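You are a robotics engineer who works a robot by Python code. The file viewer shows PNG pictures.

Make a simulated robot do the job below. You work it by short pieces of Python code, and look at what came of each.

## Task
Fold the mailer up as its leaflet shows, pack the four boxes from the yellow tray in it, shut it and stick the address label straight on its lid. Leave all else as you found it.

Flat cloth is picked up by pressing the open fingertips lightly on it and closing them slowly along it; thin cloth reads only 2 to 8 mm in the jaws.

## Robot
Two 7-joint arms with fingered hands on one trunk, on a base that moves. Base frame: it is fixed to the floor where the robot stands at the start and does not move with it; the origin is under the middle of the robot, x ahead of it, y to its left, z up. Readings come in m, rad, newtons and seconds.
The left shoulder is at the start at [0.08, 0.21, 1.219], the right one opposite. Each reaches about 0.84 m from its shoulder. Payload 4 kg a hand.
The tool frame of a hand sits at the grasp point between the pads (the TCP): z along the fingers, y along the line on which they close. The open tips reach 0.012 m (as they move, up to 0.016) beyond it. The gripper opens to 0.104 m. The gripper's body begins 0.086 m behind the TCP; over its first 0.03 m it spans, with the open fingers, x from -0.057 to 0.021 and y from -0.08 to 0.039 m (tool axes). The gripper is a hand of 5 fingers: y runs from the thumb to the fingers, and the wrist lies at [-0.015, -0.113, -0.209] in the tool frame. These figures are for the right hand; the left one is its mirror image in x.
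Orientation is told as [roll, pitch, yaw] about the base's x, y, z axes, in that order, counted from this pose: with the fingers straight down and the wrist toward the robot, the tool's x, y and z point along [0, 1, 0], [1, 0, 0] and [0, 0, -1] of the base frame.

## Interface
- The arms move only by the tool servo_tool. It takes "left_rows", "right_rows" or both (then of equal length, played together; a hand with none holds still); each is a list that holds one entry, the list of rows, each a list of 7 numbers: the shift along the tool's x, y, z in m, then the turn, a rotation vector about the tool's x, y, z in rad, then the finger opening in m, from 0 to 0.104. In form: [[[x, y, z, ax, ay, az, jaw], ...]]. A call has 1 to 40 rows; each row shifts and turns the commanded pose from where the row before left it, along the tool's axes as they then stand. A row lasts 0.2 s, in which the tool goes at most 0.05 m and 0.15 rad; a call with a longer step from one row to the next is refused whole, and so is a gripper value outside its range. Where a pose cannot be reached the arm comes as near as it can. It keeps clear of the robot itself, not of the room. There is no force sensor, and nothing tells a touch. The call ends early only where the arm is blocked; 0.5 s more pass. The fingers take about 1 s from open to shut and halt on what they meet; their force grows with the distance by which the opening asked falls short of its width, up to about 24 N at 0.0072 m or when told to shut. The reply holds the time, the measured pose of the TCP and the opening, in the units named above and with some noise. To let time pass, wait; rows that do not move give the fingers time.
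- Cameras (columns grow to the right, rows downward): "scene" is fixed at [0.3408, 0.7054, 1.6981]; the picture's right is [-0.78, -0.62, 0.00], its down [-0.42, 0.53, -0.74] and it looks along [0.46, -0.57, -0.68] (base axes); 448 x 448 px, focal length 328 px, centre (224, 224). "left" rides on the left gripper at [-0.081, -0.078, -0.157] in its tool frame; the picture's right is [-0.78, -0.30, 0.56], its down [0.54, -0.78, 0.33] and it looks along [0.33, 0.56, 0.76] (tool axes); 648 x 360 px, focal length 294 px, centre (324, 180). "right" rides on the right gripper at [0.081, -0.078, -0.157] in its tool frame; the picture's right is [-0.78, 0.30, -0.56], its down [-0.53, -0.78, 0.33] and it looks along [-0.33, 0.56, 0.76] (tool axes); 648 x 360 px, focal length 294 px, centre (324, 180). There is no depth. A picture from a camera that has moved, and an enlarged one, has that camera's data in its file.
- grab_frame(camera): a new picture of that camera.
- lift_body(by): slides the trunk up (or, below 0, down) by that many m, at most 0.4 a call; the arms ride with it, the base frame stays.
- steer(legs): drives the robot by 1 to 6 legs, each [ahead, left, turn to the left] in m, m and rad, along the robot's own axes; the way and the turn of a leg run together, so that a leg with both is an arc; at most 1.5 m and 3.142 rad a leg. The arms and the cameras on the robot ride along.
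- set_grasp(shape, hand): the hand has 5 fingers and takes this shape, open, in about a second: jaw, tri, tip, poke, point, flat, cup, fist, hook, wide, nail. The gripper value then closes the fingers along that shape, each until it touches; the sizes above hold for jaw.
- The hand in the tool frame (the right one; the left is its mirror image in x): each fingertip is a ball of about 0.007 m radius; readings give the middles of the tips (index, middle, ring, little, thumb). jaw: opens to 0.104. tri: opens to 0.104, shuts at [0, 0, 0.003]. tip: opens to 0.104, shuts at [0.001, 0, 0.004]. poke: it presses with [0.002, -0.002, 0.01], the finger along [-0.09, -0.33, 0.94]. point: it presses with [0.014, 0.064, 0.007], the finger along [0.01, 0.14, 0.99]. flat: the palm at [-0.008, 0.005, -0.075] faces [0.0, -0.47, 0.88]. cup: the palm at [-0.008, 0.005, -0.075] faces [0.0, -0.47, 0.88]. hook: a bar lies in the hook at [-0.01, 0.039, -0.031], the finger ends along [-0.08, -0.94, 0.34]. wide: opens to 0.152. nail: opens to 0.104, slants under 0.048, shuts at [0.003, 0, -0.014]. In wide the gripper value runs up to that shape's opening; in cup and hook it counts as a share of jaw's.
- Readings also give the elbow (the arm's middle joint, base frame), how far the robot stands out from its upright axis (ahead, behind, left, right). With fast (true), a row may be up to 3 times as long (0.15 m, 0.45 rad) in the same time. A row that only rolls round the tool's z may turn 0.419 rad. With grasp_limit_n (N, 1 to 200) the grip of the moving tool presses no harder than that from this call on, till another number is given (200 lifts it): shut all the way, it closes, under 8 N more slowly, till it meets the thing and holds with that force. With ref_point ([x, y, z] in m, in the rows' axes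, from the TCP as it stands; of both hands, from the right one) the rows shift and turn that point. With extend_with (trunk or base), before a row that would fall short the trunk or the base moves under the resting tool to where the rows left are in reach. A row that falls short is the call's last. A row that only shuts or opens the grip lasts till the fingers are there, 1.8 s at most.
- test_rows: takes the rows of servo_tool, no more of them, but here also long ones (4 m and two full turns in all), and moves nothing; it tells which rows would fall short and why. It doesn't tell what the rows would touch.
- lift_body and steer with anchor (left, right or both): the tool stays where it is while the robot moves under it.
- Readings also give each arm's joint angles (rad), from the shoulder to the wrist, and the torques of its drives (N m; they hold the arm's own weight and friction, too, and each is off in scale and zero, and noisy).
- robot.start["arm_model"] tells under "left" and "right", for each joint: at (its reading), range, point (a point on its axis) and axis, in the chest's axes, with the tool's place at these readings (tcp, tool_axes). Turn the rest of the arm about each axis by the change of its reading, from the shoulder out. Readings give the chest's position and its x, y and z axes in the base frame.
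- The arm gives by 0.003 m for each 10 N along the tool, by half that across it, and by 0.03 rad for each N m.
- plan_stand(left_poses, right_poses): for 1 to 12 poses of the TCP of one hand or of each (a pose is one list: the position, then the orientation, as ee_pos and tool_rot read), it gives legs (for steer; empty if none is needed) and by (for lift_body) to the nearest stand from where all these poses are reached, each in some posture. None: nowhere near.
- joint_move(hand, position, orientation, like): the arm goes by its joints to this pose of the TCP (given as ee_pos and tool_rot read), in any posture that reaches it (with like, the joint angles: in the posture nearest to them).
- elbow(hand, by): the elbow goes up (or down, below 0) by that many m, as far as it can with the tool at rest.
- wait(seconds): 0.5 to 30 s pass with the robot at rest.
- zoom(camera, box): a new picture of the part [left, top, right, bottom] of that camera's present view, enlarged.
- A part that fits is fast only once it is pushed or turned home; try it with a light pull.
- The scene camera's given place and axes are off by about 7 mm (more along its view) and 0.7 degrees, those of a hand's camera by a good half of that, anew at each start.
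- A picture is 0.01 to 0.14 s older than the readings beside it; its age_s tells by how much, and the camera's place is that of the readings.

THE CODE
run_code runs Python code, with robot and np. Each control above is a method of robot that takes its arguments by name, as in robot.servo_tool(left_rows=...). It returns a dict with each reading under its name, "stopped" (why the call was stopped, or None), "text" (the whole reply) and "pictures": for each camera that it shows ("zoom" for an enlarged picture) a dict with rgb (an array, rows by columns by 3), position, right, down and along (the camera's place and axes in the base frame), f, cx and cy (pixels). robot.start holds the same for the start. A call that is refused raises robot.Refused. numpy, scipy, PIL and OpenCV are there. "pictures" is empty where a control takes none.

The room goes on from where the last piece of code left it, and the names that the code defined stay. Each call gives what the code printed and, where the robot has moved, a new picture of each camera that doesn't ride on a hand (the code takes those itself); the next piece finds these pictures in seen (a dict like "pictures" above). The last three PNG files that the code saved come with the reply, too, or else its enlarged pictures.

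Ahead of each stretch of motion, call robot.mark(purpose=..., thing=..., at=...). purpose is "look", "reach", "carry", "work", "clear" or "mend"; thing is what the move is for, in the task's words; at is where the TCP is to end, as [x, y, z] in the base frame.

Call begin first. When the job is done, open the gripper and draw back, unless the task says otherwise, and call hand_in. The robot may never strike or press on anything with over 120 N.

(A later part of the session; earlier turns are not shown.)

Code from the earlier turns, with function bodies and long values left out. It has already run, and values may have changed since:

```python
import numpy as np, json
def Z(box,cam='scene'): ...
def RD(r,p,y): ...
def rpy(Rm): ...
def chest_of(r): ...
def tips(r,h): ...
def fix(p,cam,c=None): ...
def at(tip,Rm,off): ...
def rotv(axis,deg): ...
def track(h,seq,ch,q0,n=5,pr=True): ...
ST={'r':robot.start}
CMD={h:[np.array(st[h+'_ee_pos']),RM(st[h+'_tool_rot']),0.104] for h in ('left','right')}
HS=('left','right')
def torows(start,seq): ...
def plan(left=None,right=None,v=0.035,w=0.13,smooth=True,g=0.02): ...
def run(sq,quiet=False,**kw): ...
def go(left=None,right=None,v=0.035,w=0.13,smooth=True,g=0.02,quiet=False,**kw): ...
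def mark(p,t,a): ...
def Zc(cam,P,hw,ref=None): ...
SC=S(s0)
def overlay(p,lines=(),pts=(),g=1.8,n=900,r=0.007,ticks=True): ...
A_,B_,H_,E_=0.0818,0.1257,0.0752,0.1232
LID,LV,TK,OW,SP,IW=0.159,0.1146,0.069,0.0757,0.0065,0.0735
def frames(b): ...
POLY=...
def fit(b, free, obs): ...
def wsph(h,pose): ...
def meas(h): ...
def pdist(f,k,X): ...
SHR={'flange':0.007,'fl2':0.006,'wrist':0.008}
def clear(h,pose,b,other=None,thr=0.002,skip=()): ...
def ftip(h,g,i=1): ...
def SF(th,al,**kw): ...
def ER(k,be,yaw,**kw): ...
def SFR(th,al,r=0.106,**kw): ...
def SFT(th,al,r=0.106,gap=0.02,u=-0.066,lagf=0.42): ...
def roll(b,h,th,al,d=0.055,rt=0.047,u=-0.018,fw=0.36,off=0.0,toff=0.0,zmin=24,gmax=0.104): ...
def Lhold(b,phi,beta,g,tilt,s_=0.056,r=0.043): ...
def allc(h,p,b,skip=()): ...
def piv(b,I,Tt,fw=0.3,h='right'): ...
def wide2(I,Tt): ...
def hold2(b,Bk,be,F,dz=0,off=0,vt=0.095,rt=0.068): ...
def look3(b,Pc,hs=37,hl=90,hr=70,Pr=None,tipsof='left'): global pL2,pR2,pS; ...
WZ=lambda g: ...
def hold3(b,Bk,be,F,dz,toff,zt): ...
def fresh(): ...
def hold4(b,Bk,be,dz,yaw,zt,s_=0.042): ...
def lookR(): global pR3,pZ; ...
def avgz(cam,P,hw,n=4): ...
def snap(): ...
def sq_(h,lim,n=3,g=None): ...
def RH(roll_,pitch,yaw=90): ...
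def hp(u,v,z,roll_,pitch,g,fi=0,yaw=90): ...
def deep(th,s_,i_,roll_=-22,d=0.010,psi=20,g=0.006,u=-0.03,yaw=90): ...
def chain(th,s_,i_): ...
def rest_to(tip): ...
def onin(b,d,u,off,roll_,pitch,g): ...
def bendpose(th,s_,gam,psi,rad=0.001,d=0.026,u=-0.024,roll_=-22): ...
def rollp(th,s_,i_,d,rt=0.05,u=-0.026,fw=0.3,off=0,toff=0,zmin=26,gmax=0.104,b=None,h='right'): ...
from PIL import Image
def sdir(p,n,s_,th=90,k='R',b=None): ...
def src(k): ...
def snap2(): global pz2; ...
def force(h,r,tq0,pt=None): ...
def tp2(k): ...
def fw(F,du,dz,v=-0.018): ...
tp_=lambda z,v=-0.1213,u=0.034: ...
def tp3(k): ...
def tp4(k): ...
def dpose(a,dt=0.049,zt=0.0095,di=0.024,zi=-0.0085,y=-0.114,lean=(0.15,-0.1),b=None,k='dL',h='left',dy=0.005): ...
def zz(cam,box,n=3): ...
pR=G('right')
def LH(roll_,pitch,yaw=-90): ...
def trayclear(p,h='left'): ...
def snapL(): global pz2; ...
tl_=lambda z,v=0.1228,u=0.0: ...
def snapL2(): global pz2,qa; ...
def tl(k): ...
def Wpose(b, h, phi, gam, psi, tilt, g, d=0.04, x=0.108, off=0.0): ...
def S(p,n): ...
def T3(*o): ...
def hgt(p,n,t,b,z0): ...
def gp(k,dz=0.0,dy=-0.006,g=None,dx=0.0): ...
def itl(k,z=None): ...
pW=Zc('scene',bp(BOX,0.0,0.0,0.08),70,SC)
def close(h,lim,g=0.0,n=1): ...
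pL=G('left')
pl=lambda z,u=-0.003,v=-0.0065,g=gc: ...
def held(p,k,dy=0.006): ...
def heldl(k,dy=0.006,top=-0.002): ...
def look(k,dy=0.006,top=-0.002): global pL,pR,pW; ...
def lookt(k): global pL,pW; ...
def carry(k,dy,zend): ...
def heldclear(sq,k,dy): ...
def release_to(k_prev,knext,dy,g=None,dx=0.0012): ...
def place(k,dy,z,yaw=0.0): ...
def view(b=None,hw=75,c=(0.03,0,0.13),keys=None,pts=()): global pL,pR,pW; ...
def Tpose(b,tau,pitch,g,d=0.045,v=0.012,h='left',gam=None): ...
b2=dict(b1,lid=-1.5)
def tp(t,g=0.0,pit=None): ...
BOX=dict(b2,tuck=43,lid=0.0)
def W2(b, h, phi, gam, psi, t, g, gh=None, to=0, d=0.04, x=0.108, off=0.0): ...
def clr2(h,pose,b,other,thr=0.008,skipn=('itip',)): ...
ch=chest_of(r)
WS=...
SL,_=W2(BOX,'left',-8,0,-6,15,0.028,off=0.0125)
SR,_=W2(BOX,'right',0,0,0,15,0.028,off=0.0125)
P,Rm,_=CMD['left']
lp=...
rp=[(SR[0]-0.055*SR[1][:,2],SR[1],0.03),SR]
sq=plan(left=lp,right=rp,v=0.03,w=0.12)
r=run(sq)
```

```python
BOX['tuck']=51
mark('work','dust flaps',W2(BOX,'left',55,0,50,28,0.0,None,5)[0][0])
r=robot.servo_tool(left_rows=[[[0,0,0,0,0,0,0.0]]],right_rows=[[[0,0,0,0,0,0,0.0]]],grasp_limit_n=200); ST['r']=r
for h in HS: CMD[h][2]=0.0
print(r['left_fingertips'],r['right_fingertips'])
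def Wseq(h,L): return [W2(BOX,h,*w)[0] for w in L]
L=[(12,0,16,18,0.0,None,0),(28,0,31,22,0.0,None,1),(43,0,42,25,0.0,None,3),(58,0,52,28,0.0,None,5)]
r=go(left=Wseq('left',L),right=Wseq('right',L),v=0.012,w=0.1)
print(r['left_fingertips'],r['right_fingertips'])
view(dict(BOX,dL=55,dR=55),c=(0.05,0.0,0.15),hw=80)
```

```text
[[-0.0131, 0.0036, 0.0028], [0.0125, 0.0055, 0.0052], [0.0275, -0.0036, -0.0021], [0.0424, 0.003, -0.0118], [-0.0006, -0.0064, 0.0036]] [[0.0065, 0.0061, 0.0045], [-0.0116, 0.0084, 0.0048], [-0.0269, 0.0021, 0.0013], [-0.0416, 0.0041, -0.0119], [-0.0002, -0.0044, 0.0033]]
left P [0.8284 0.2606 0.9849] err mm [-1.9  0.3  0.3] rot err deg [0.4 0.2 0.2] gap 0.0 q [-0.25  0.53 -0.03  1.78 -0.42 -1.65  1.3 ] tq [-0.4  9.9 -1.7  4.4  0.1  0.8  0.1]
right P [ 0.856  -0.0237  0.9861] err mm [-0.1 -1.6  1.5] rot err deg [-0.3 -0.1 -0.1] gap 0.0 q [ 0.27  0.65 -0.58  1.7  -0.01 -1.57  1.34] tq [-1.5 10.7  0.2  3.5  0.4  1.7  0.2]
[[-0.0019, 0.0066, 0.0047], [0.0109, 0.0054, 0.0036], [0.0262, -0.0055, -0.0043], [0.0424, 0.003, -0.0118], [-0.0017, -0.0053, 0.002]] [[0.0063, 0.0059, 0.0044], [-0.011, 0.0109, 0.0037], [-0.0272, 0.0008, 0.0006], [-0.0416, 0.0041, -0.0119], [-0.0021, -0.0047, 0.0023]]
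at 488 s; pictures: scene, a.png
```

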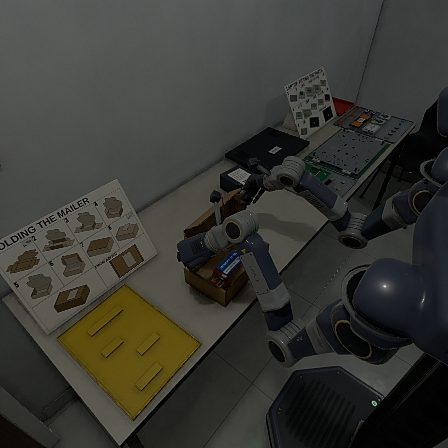

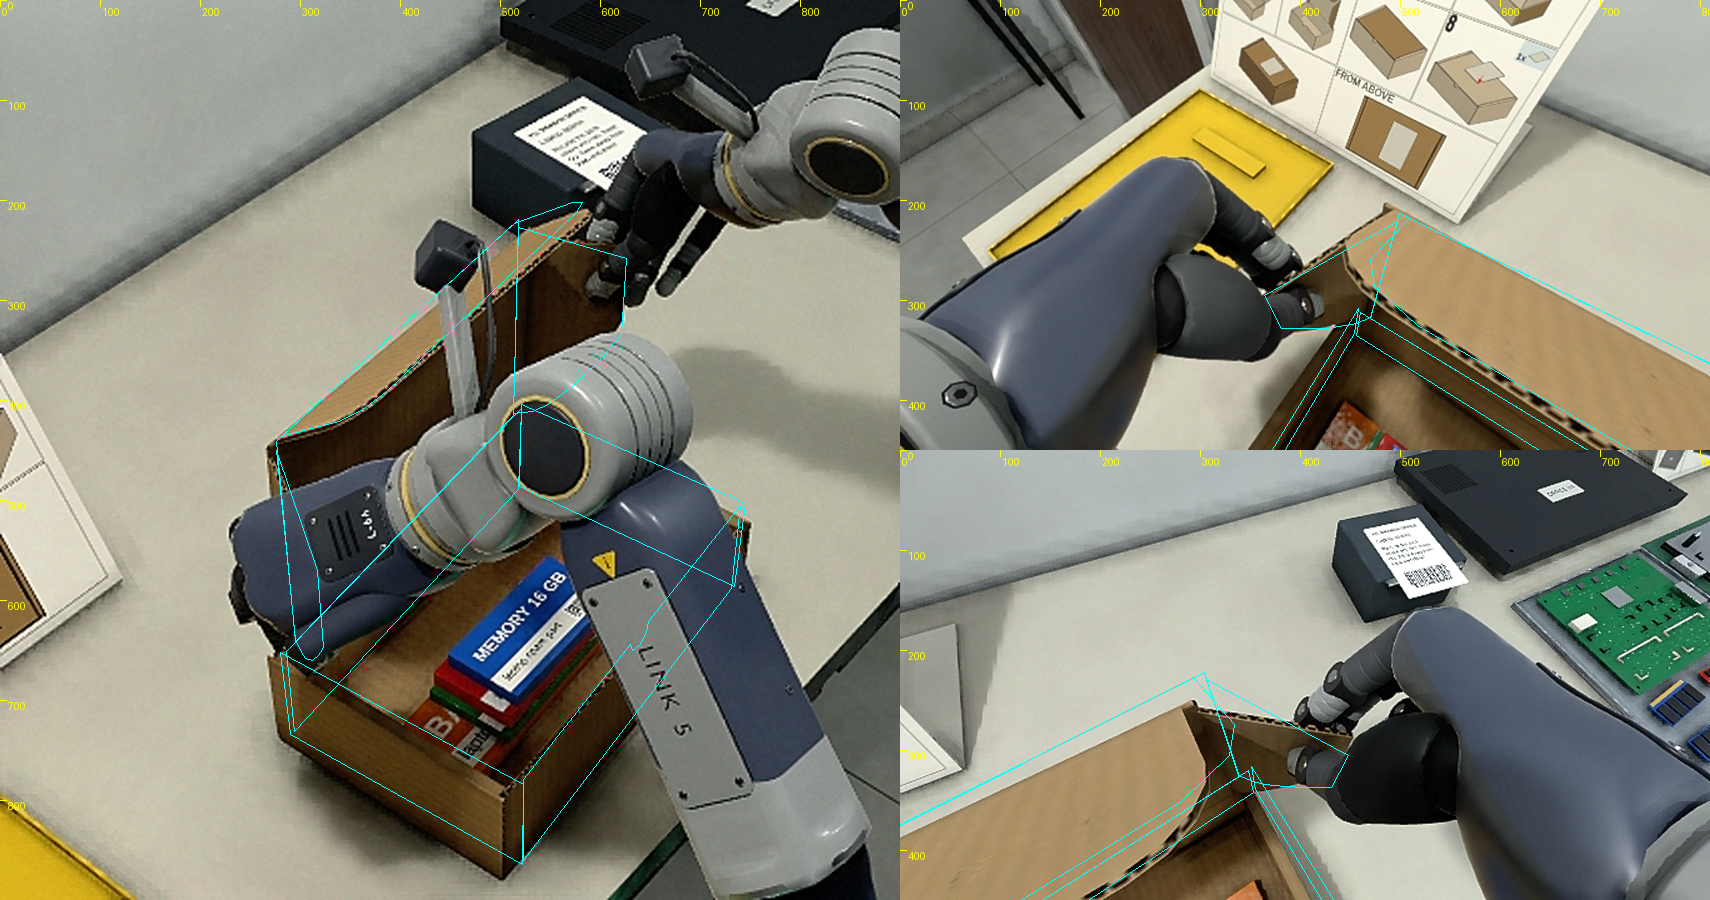

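```python
pLabR=Zc('right',np.array([1.05,-0.27,0.87]),65,pR); pLabS=Zc('scene',np.array([1.05,-0.27,0.87]),30,SC)
Image.fromarray(overlay(pW,[],[],n=1300,g=2.6)).save('a.png')
Image.fromarray(np.vstack([overlay(pL,[],[],n=1296,g=2.0),overlay(pR,[],[],n=1296,g=1.7)])).save('b.png')
Image.fromarray(np.hstack([overlay(pLabS,[],[],n=630,g=1.4),overlay(pLabR,[],[],n=1134,g=1.0)])).save('c.png')
```

```text
at 488 s; pictures: a.png, b.png, c.png
```

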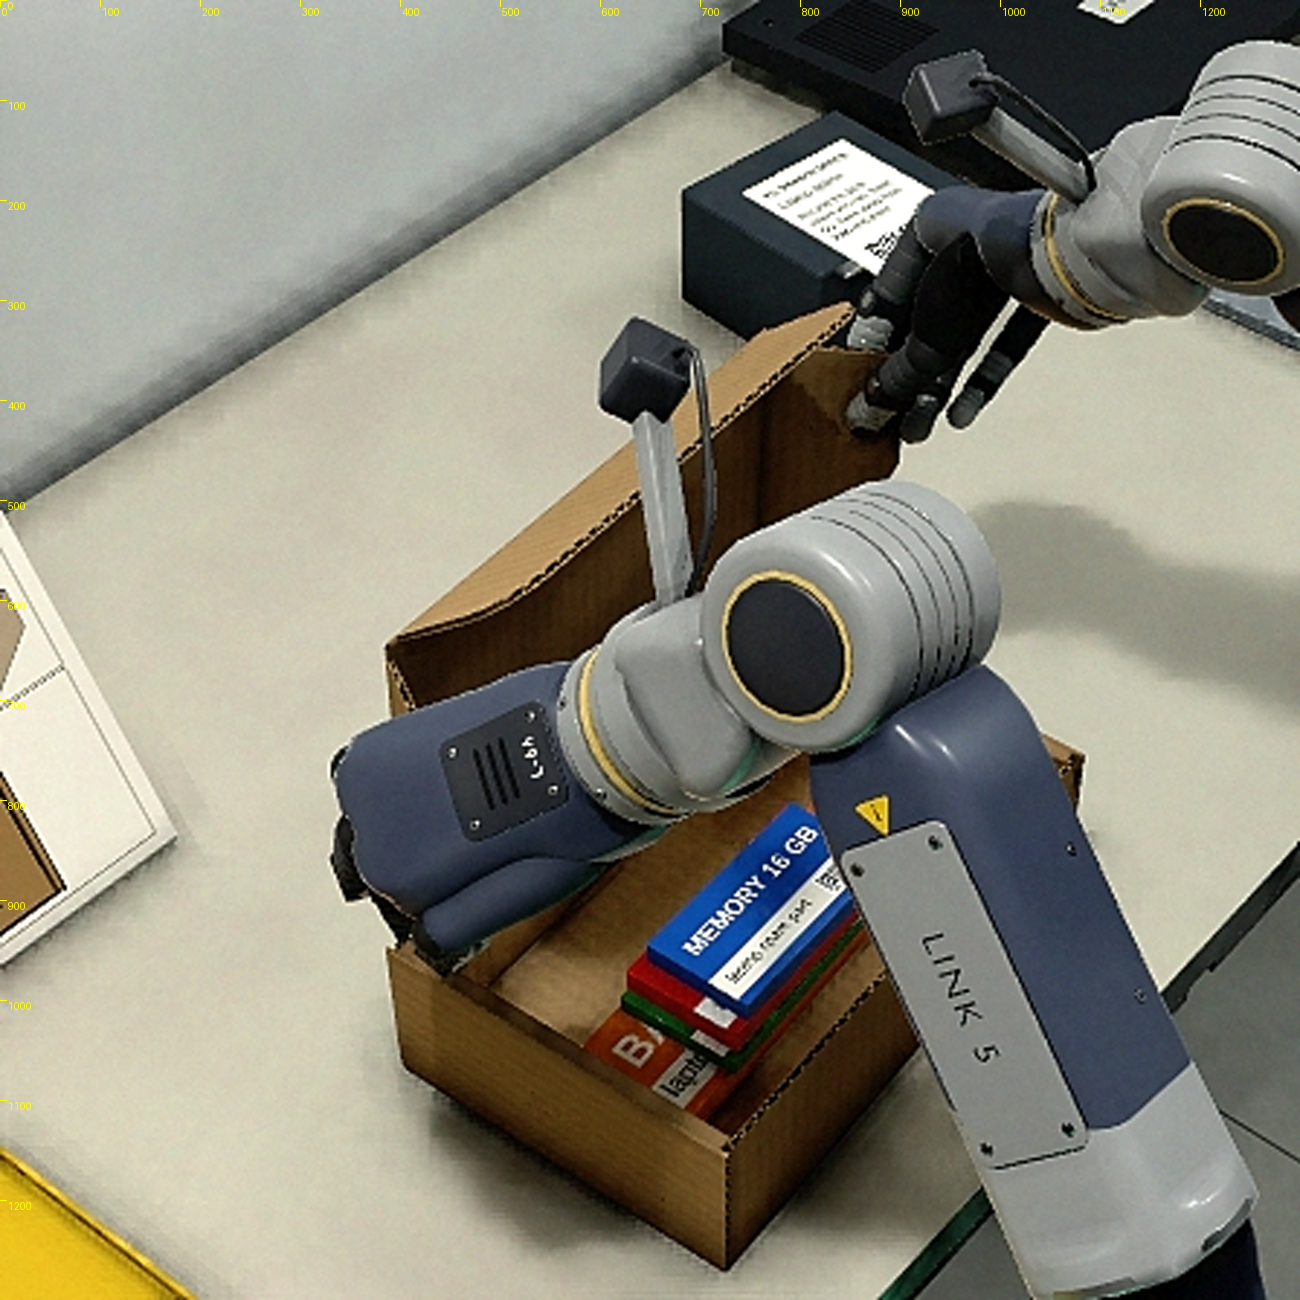

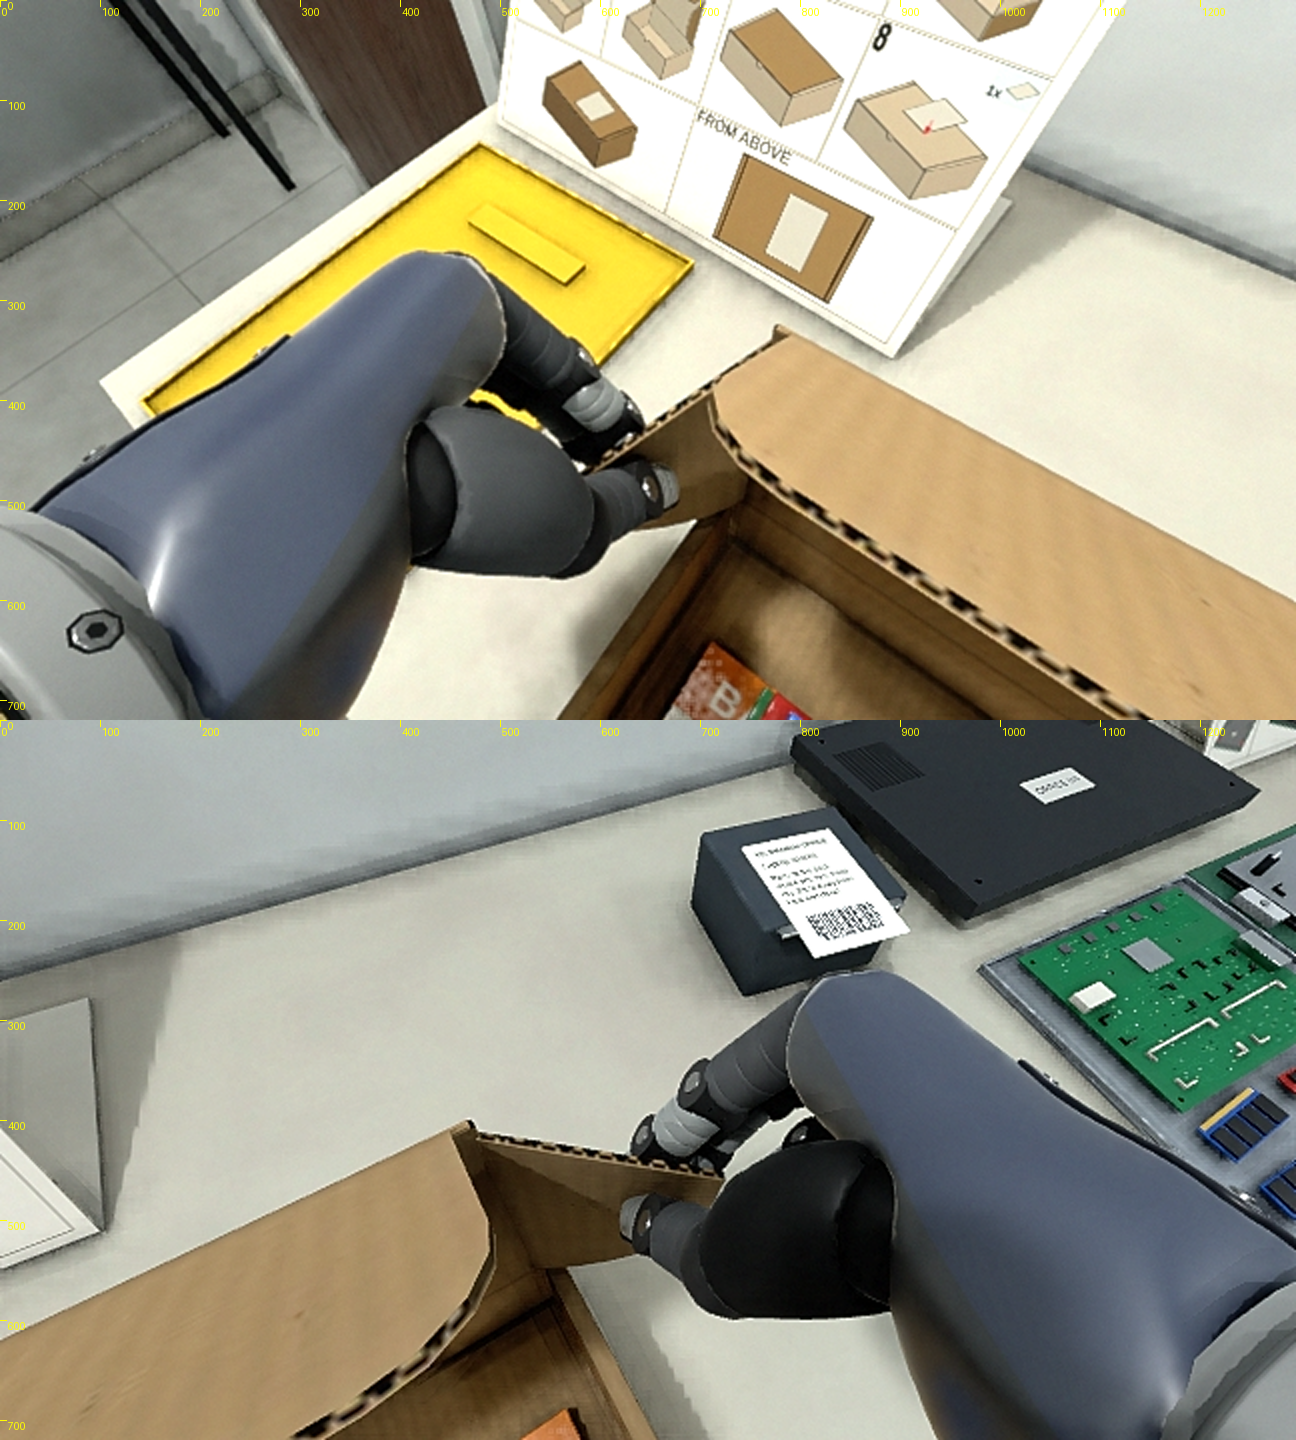

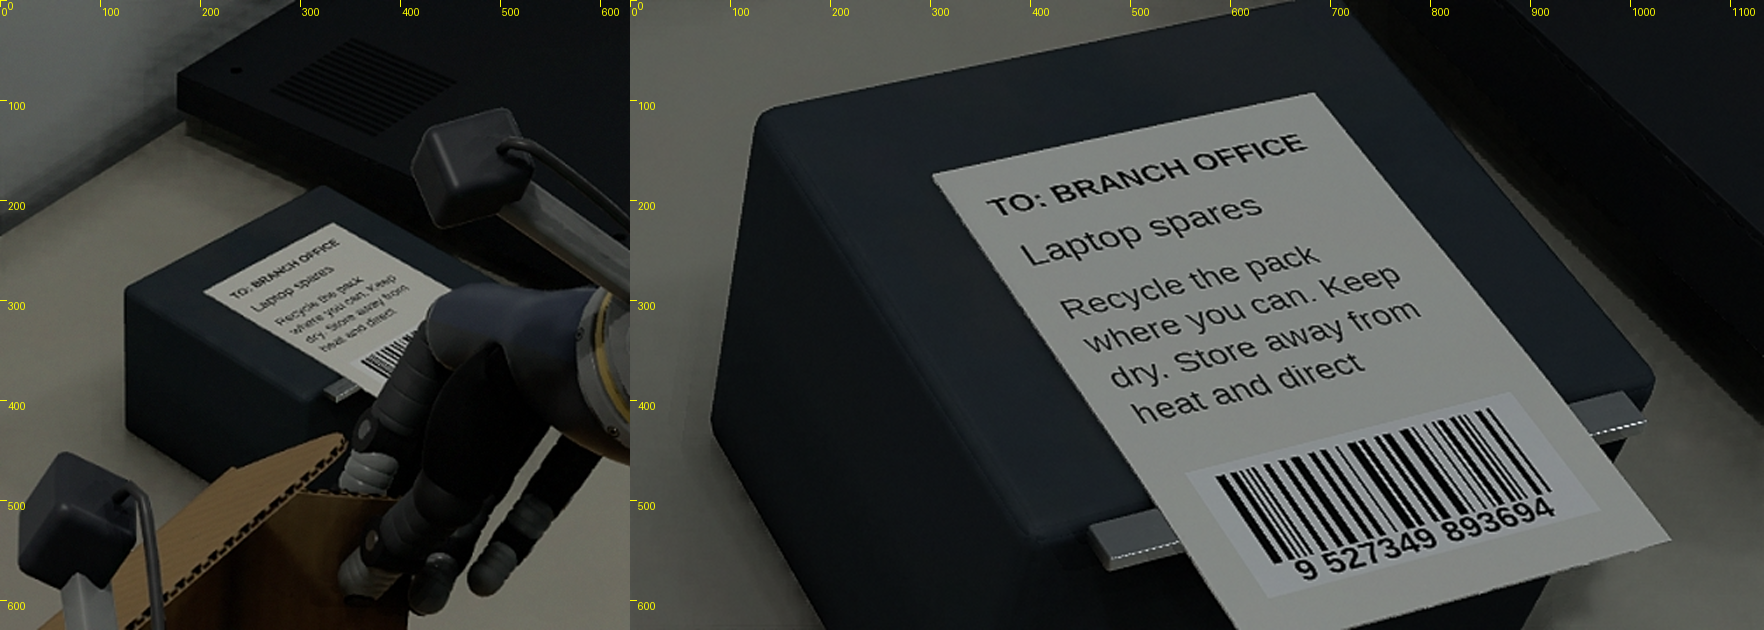

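```python
pLabR=zz('right',[335,38,475,132]) if False else fix(Z([325,42,485,131],'right'),'right')
Image.fromarray(overlay(pLabR,[],[],n=1620,g=1.2)).save('c.png')
obs=[(pW,1300,726,1270,'base',-A_,B_),(pW,1300,405,1066,'base',A_,B_),(pW,1300,728,1150,'F',0.0752,-0.1232),(pW,1300,388,951,'oL',0.0757,-0.0827),
(pW,1300,388,645,'lid',0.159,0.1146),(pW,1300,765,330,'lid',0.159,-0.1146),(pW,1300,1083,756,'oR',0.0757,-0.0827),
(pL,1296,778,327,'lid',0.159,0.1146),(pL,1296,712,400,'tuck',0.05,0.11),(pL,1296,740,465,'tuck',0.069,0.09),
(pR,1296,470,403,'lid',0.159,-0.1146),(pR,1296,490,505,'tuck',0.05,-0.11),(pR,1296,470,580,'tuck',0.069,-0.09),(pR,1296,568,550,'oR',0.0757,0.0827)]
b1=fit(BOX,['x','y','z','yaw','lid','tuck','tilt','roll'],obs)
b1=fit(BOX,['x','y','yaw','lid','tuck'],obs)
for h,k,sg in (('left','dL',1),('right','dR',-1)):
    t=tips(ST['r'],h); f=np.linalg.inv(frames(b1)['lid']); c=(f@np.r_[(t[0]+t[4])/2,1])[:3]
    b1[k]=float(np.degrees(np.arctan2(c[2],sg*c[1]-LV))); print(h,c.round(4),b1[k],np.hypot(c[2],sg*c[1]-LV))
view(b1,c=(0.05,0.0,0.15),hw=80)
```

```text
{'x': 0.7943, 'y': 0.1278, 'z': 0.8038, 'yaw': 2.4275, 'lid': -0.1101, 'tuck': 48.4221, 'tilt': -0.0111, 'roll': 0.5773} res mm [ 2.   2.1  1.8  1.4  1.1  1.   1.8  0.7  4.3  6.3  2.6  3.9 11.4  7.5]
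{'x': 0.7957, 'y': 0.1256, 'yaw': 2.1843, 'lid': -0.1984, 'tuck': 48.9664} res mm [ 1.8  2.6  1.3  1.5  1.5  2.1  1.8  0.7  4.   6.4  2.7  3.7 11.5  7.9]
left [0.1071 0.1322 0.0389] 65.61119918171737 0.042667171644531016
right [ 0.1083 -0.1495  0.0221] 32.30378676144891 0.04134411751746341
at 488 s; pictures: c.png, a.png
```

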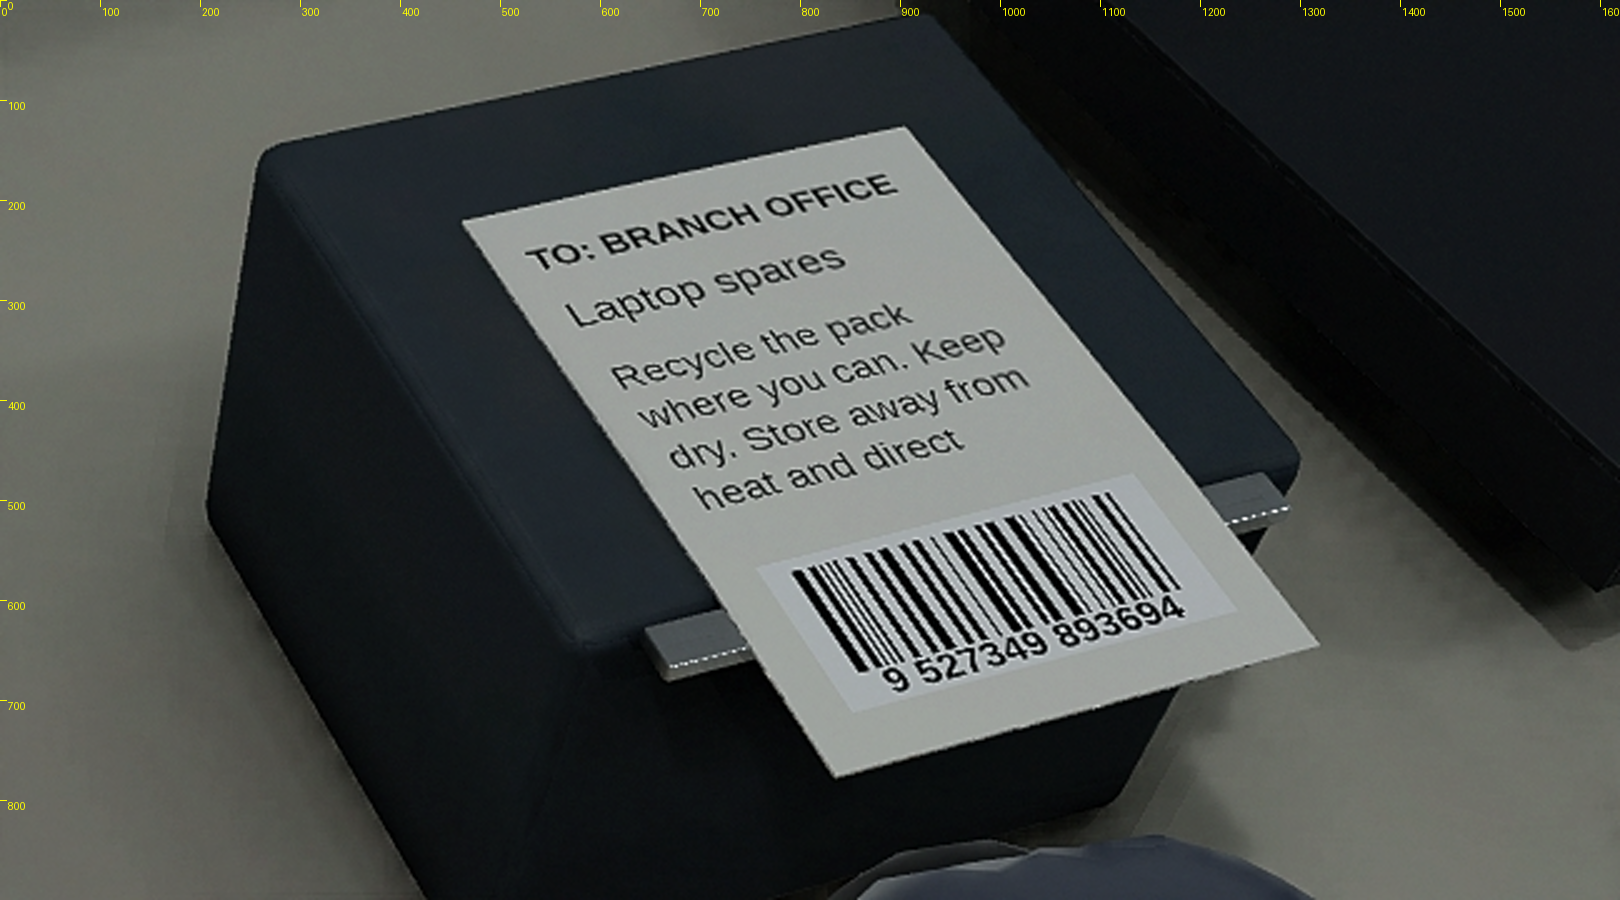

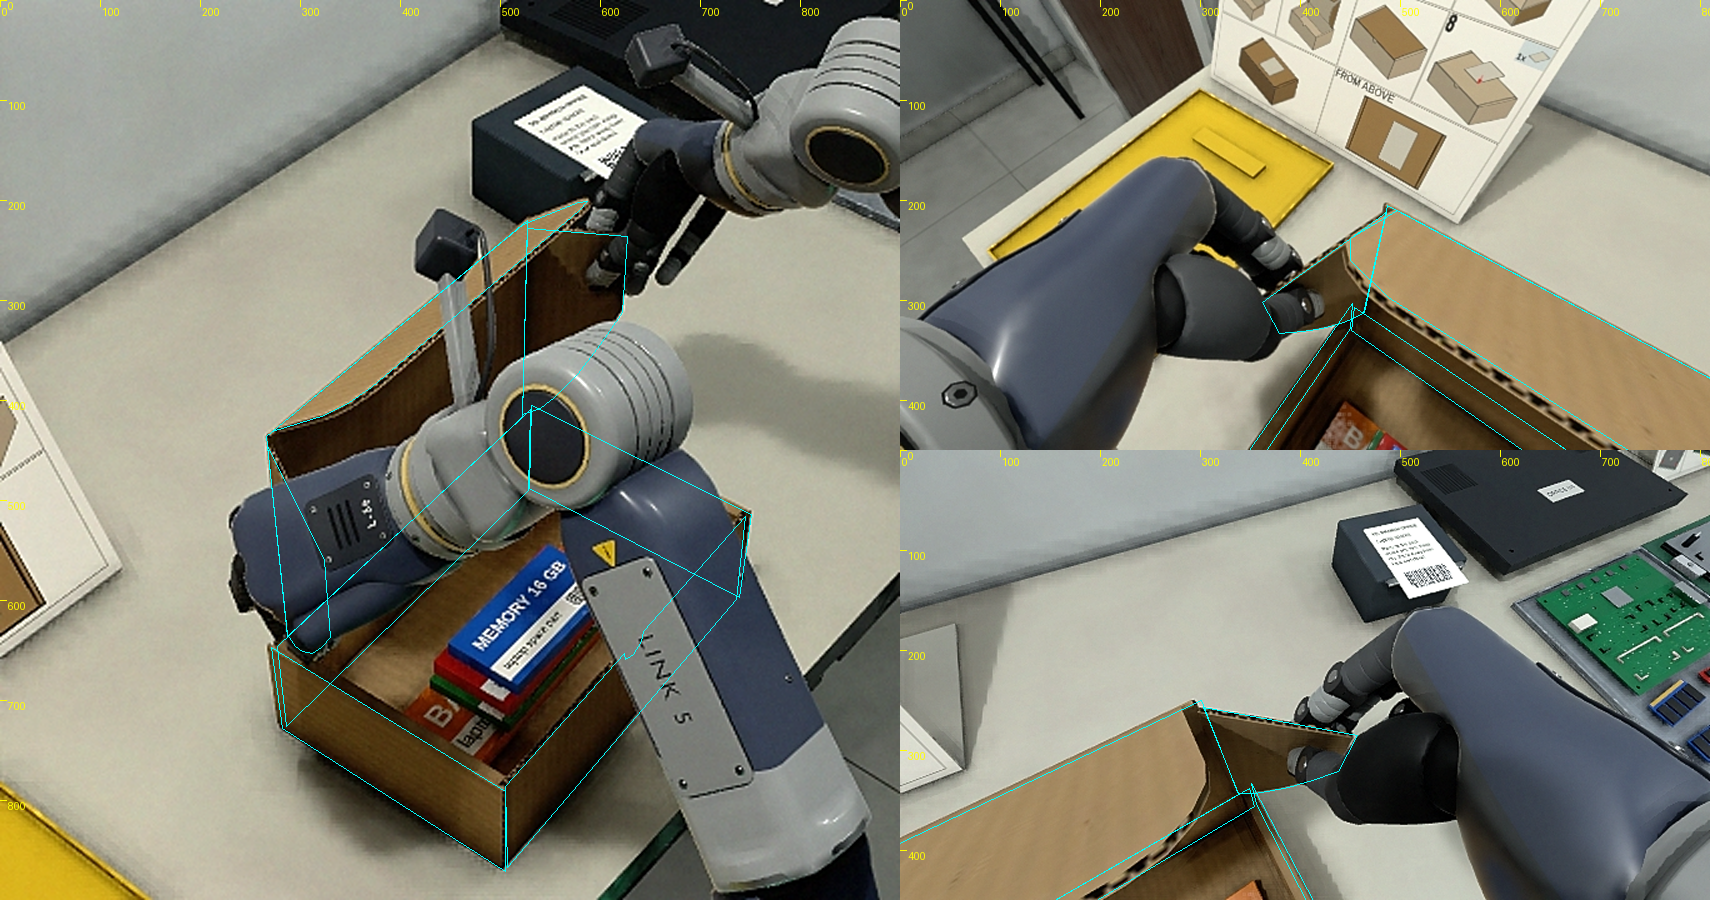

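```python
BOX=dict(b1)
def pinchpose(b,h,phi,Rm,g=0.0,d=0.042,x=0.108,gam=None):
    sg=1 if h=='left' else -1; k='dL' if sg>0 else 'dR'; bb=dict(b,**{k:phi})
    if gam is not None: bb['lid']=gam+90-b['Bk']
    C=(frames(bb)[k]@np.array([d,-sg*x,0,1]))[:3]; t=np.array(ST['r'][h+'_fingertips']); return (at(C,Rm,(t[0]+t[4])/2),Rm,g)
RL,RR=CMD['left'][1],CMD['right'][1]
print(pinchpose(BOX,'left',65.6,RL,d=0.0427,x=0.107)[0]-meas('left')[0],pinchpose(BOX,'right',32.3,RR,d=0.0413)[0]-meas('right')[0])
r=go(left=[pinchpose(BOX,'left',p,RL,d=0.0415,x=0.107) for p in (68,71,74)],right=[pinchpose(BOX,'right',p,RR,d=0.040) for p in (44,56,68)],v=0.01)
def flaps(b):
    b=dict(b)
    for h,k,sg in (('left','dL',1),('right','dR',-1)):
        t=tips(ST['r'],h); f=np.linalg.inv(frames(b)['lid']); c=(f@np.r_[(t[0]+t[4])/2,1])[:3]
        b[k]=float(np.degrees(np.arctan2(c[2],sg*c[1]-LV))); print(h,c.round(4),round(b[k],1),np.hypot(c[2],sg*c[1]-LV).round(4))
    return b
print(r['left_fingertips'],r['right_fingertips'])
view(flaps(BOX),c=(0.05,0.0,0.15),hw=80)
```

```text
[-0.      0.     -0.0001] [ 0.      0.     -0.0003]
left P [0.8258 0.2561 0.9848] err mm [-1.8  1.7  0.1] rot err deg [0.5 0.3 0.5] gap 0.0 q [-0.26  0.53 -0.04  1.78 -0.43 -1.66  1.32] tq [-1.7 11.  -2.6  5.1  1.   1.2 -0. ]
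right P [ 0.8406 -0.0069  0.9859] err mm [ 0.3 -2.6  0.3] rot err deg [-0.2  0.1 -0.6] gap 0.0 q [ 0.26  0.63 -0.62  1.75 -0.04 -1.62  1.4 ] tq [-2.8 10.8 -0.1  4.6  0.5  2.3  0. ]
[[-0.0067, 0.0079, 0.0034], [0.0102, 0.005, 0.0037], [0.0264, -0.0021, -0.0002], [0.0424, 0.003, -0.0118], [-0.0021, -0.0049, 0.0028]] [[0.0052, 0.0091, 0.0051], [-0.0105, 0.0078, 0.0028], [-0.0265, -0.0026, -0.0016], [-0.0416, 0.0041, -0.0119], [0.0019, -0.0044, 0.0027]]
left [0.1085 0.1274 0.0393] 71.9 0.0414
right [ 0.1084 -0.1325  0.0345] 62.5 0.0389
at 489 s; pictures: scene, a.png
```

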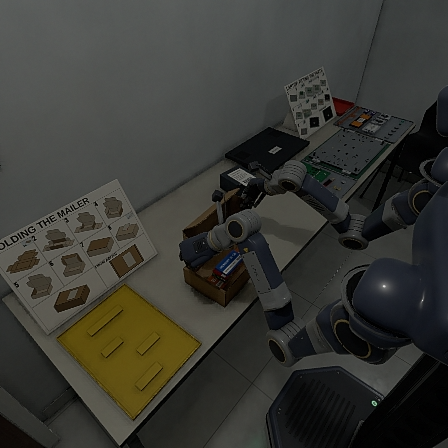

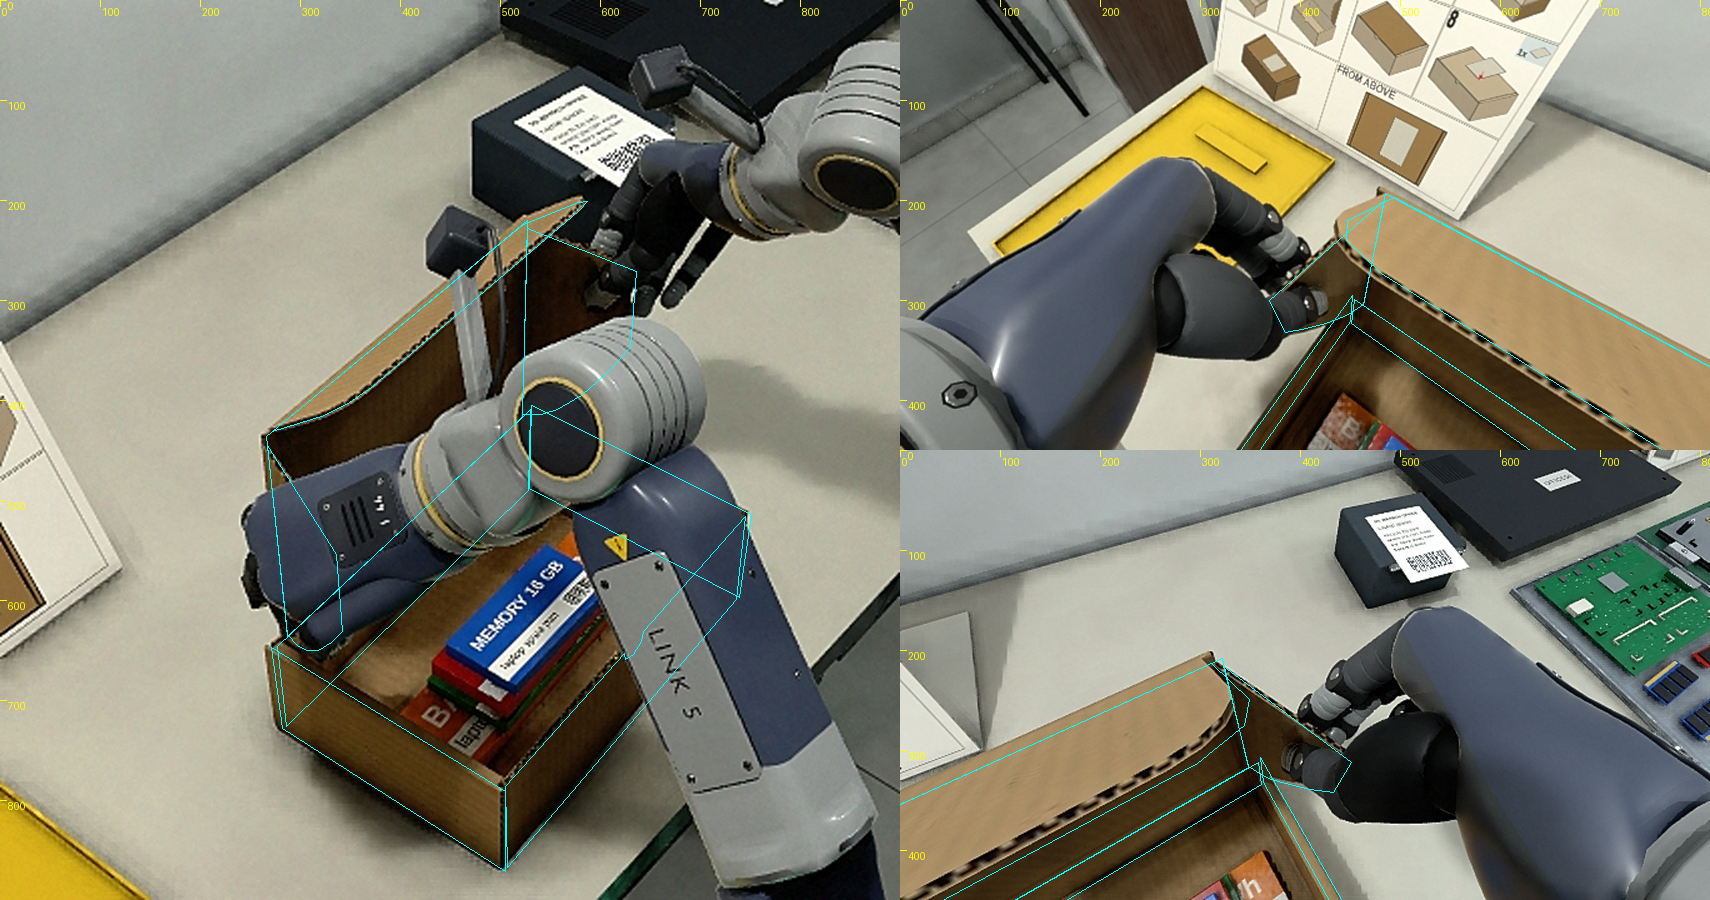

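```python
BOX=dict(BOX,y=BOX['y']+0.003)
LL=[(80,0,53,28,0.008,None,6),(85,0,51,28,0.016,None,8),(90,0,49,28,0.024,None,10),(95,0,47,28,0.031,None,11),(99,0,46,28,0.036,None,12)]
LR=[(70,0,50,28,0.008,None,6),(78,0,49,28,0.016,None,8),(86,0,48,28,0.024,None,10),(93,0,47,28,0.031,None,11),(99,0,46,28,0.036,None,12)]
def W3(h,L): return [W2(BOX,h,*w,d=0.0385,x=0.109)[0] for w in L]
for h,L in (('left',LL),('right',LR)): print(CMD[h][0],[p[0].round(4) for p in W3(h,L)])
sq=plan(left=W3('left',LL),right=W3('right',LR),v=0.007,w=0.06,g=0.005); print(len(sq['left']))
r=run(sq)
print(r['left_fingertips'],r['right_fingertips'])
def flapi(b):
    b=dict(b)
    for h,k,sg in (('left','dL',1),('right','dR',-1)):
        t=tips(ST['r'],h); f=np.linalg.inv(frames(b)['lid']); c=(f@np.r_[t[0],1])[:3]; rr=np.hypot(c[2],sg*c[1]-LV)
        b[k]=float(np.degrees(np.arctan2(c[2],sg*c[1]-LV)+np.arcsin(0.008/rr))); print(h,c.round(4),round(b[k],1),rr.round(4))
    return b
view(flapi(BOX),c=(0.05,0.0,0.15),hw=80)
```

```text
[0.8276 0.2544 0.9847] [array([0.8231, 0.2548, 0.9859]), array([0.8195, 0.2488, 0.9865]), array([0.8159, 0.243 , 0.9872]), array([0.8128, 0.2376, 0.9877]), array([0.8108, 0.2334, 0.9882])]
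[ 0.8403 -0.0043  0.9856] [array([ 0.8358, -0.0018,  0.9859]), array([0.8302, 0.0056, 0.9864]), array([0.8252, 0.0132, 0.9871]), array([0.8213, 0.0199, 0.9877]), array([0.8187, 0.0252, 0.9882])]
10
left P [0.8102 0.2343 0.9892] err mm [-0.6  0.9  1. ] rot err deg [ 0.4 -0.1  0.3] gap 0.0401 q [-0.24  0.46  0.    1.88 -0.22 -1.61  1.24] tq [-0.6  8.4 -1.7  4.4  0.4  0.8 -0.1]
right P [0.8182 0.0229 0.9889] err mm [-0.5 -2.3  0.7] rot err deg [-0.1 -0.  -0.2] gap 0.0366 q [ 0.24  0.56 -0.59  1.84  0.04 -1.59  1.42] tq [-1.1  9.9  0.1  4.1  0.2  1.9 -0. ]
[[-0.0045, 0.0294, 0.0035], [0.0104, 0.0253, 0.0037], [0.0271, 0.0254, 0.0005], [0.0423, 0.0277, -0.0127], [0.0002, -0.0258, 0.0023]] [[0.0062, 0.0267, 0.0042], [-0.0111, 0.0253, 0.004], [-0.027, 0.0251, 0.0006], [-0.0425, 0.0272, -0.0117], [0.0004, -0.0257, 0.0032]]
left [0.109  0.1219 0.0367] 91.1 0.0374
right [ 0.1095 -0.1202  0.0373] 93.8 0.0377
at 492 s; pictures: scene, a.png
```

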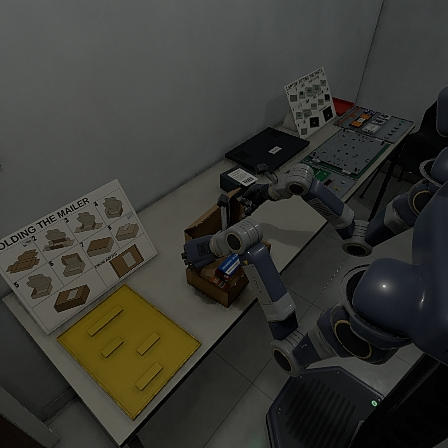

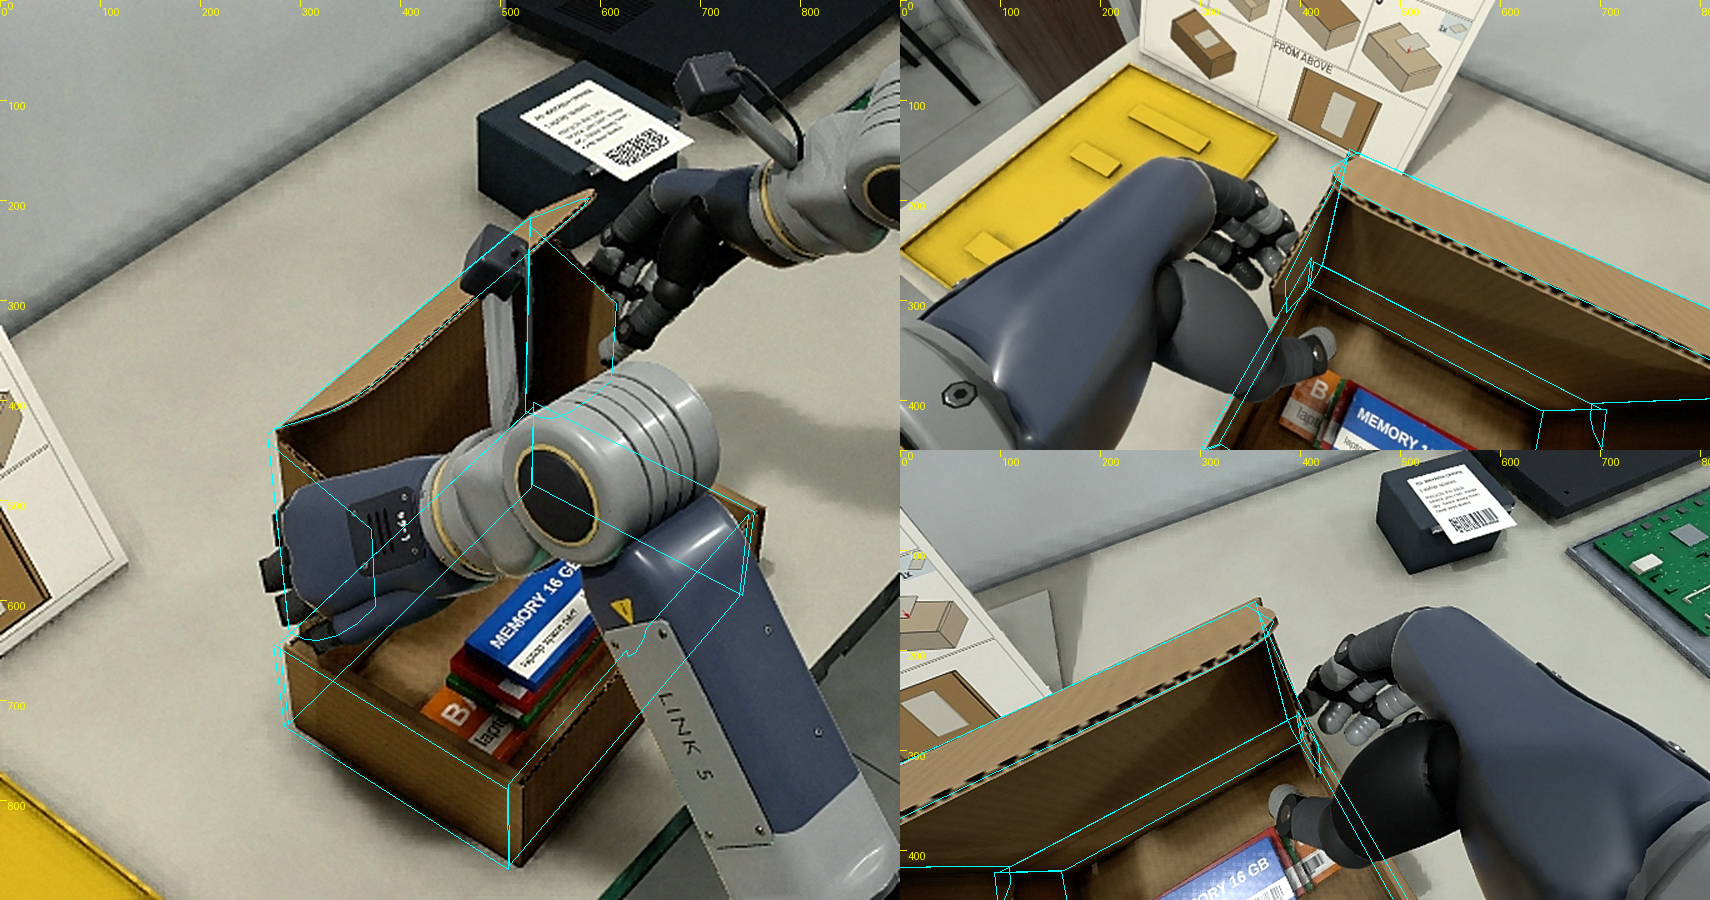

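```python
Image.fromarray(overlay(pW,[],[],n=1300,g=3.0)).save('a.png')
Image.fromarray(np.vstack([overlay(pL,[],[],n=1296,g=2.4),overlay(pR,[],[],n=1296,g=2.4)])).save('b.png')
pLabS=Zc('scene',np.array([1.04,-0.27,0.87]),26,SC); Image.fromarray(overlay(pLabS,[],[],n=1000,g=1.4)).save('c.png')
```

```text
at 492 s; pictures: a.png, b.png, c.png
```

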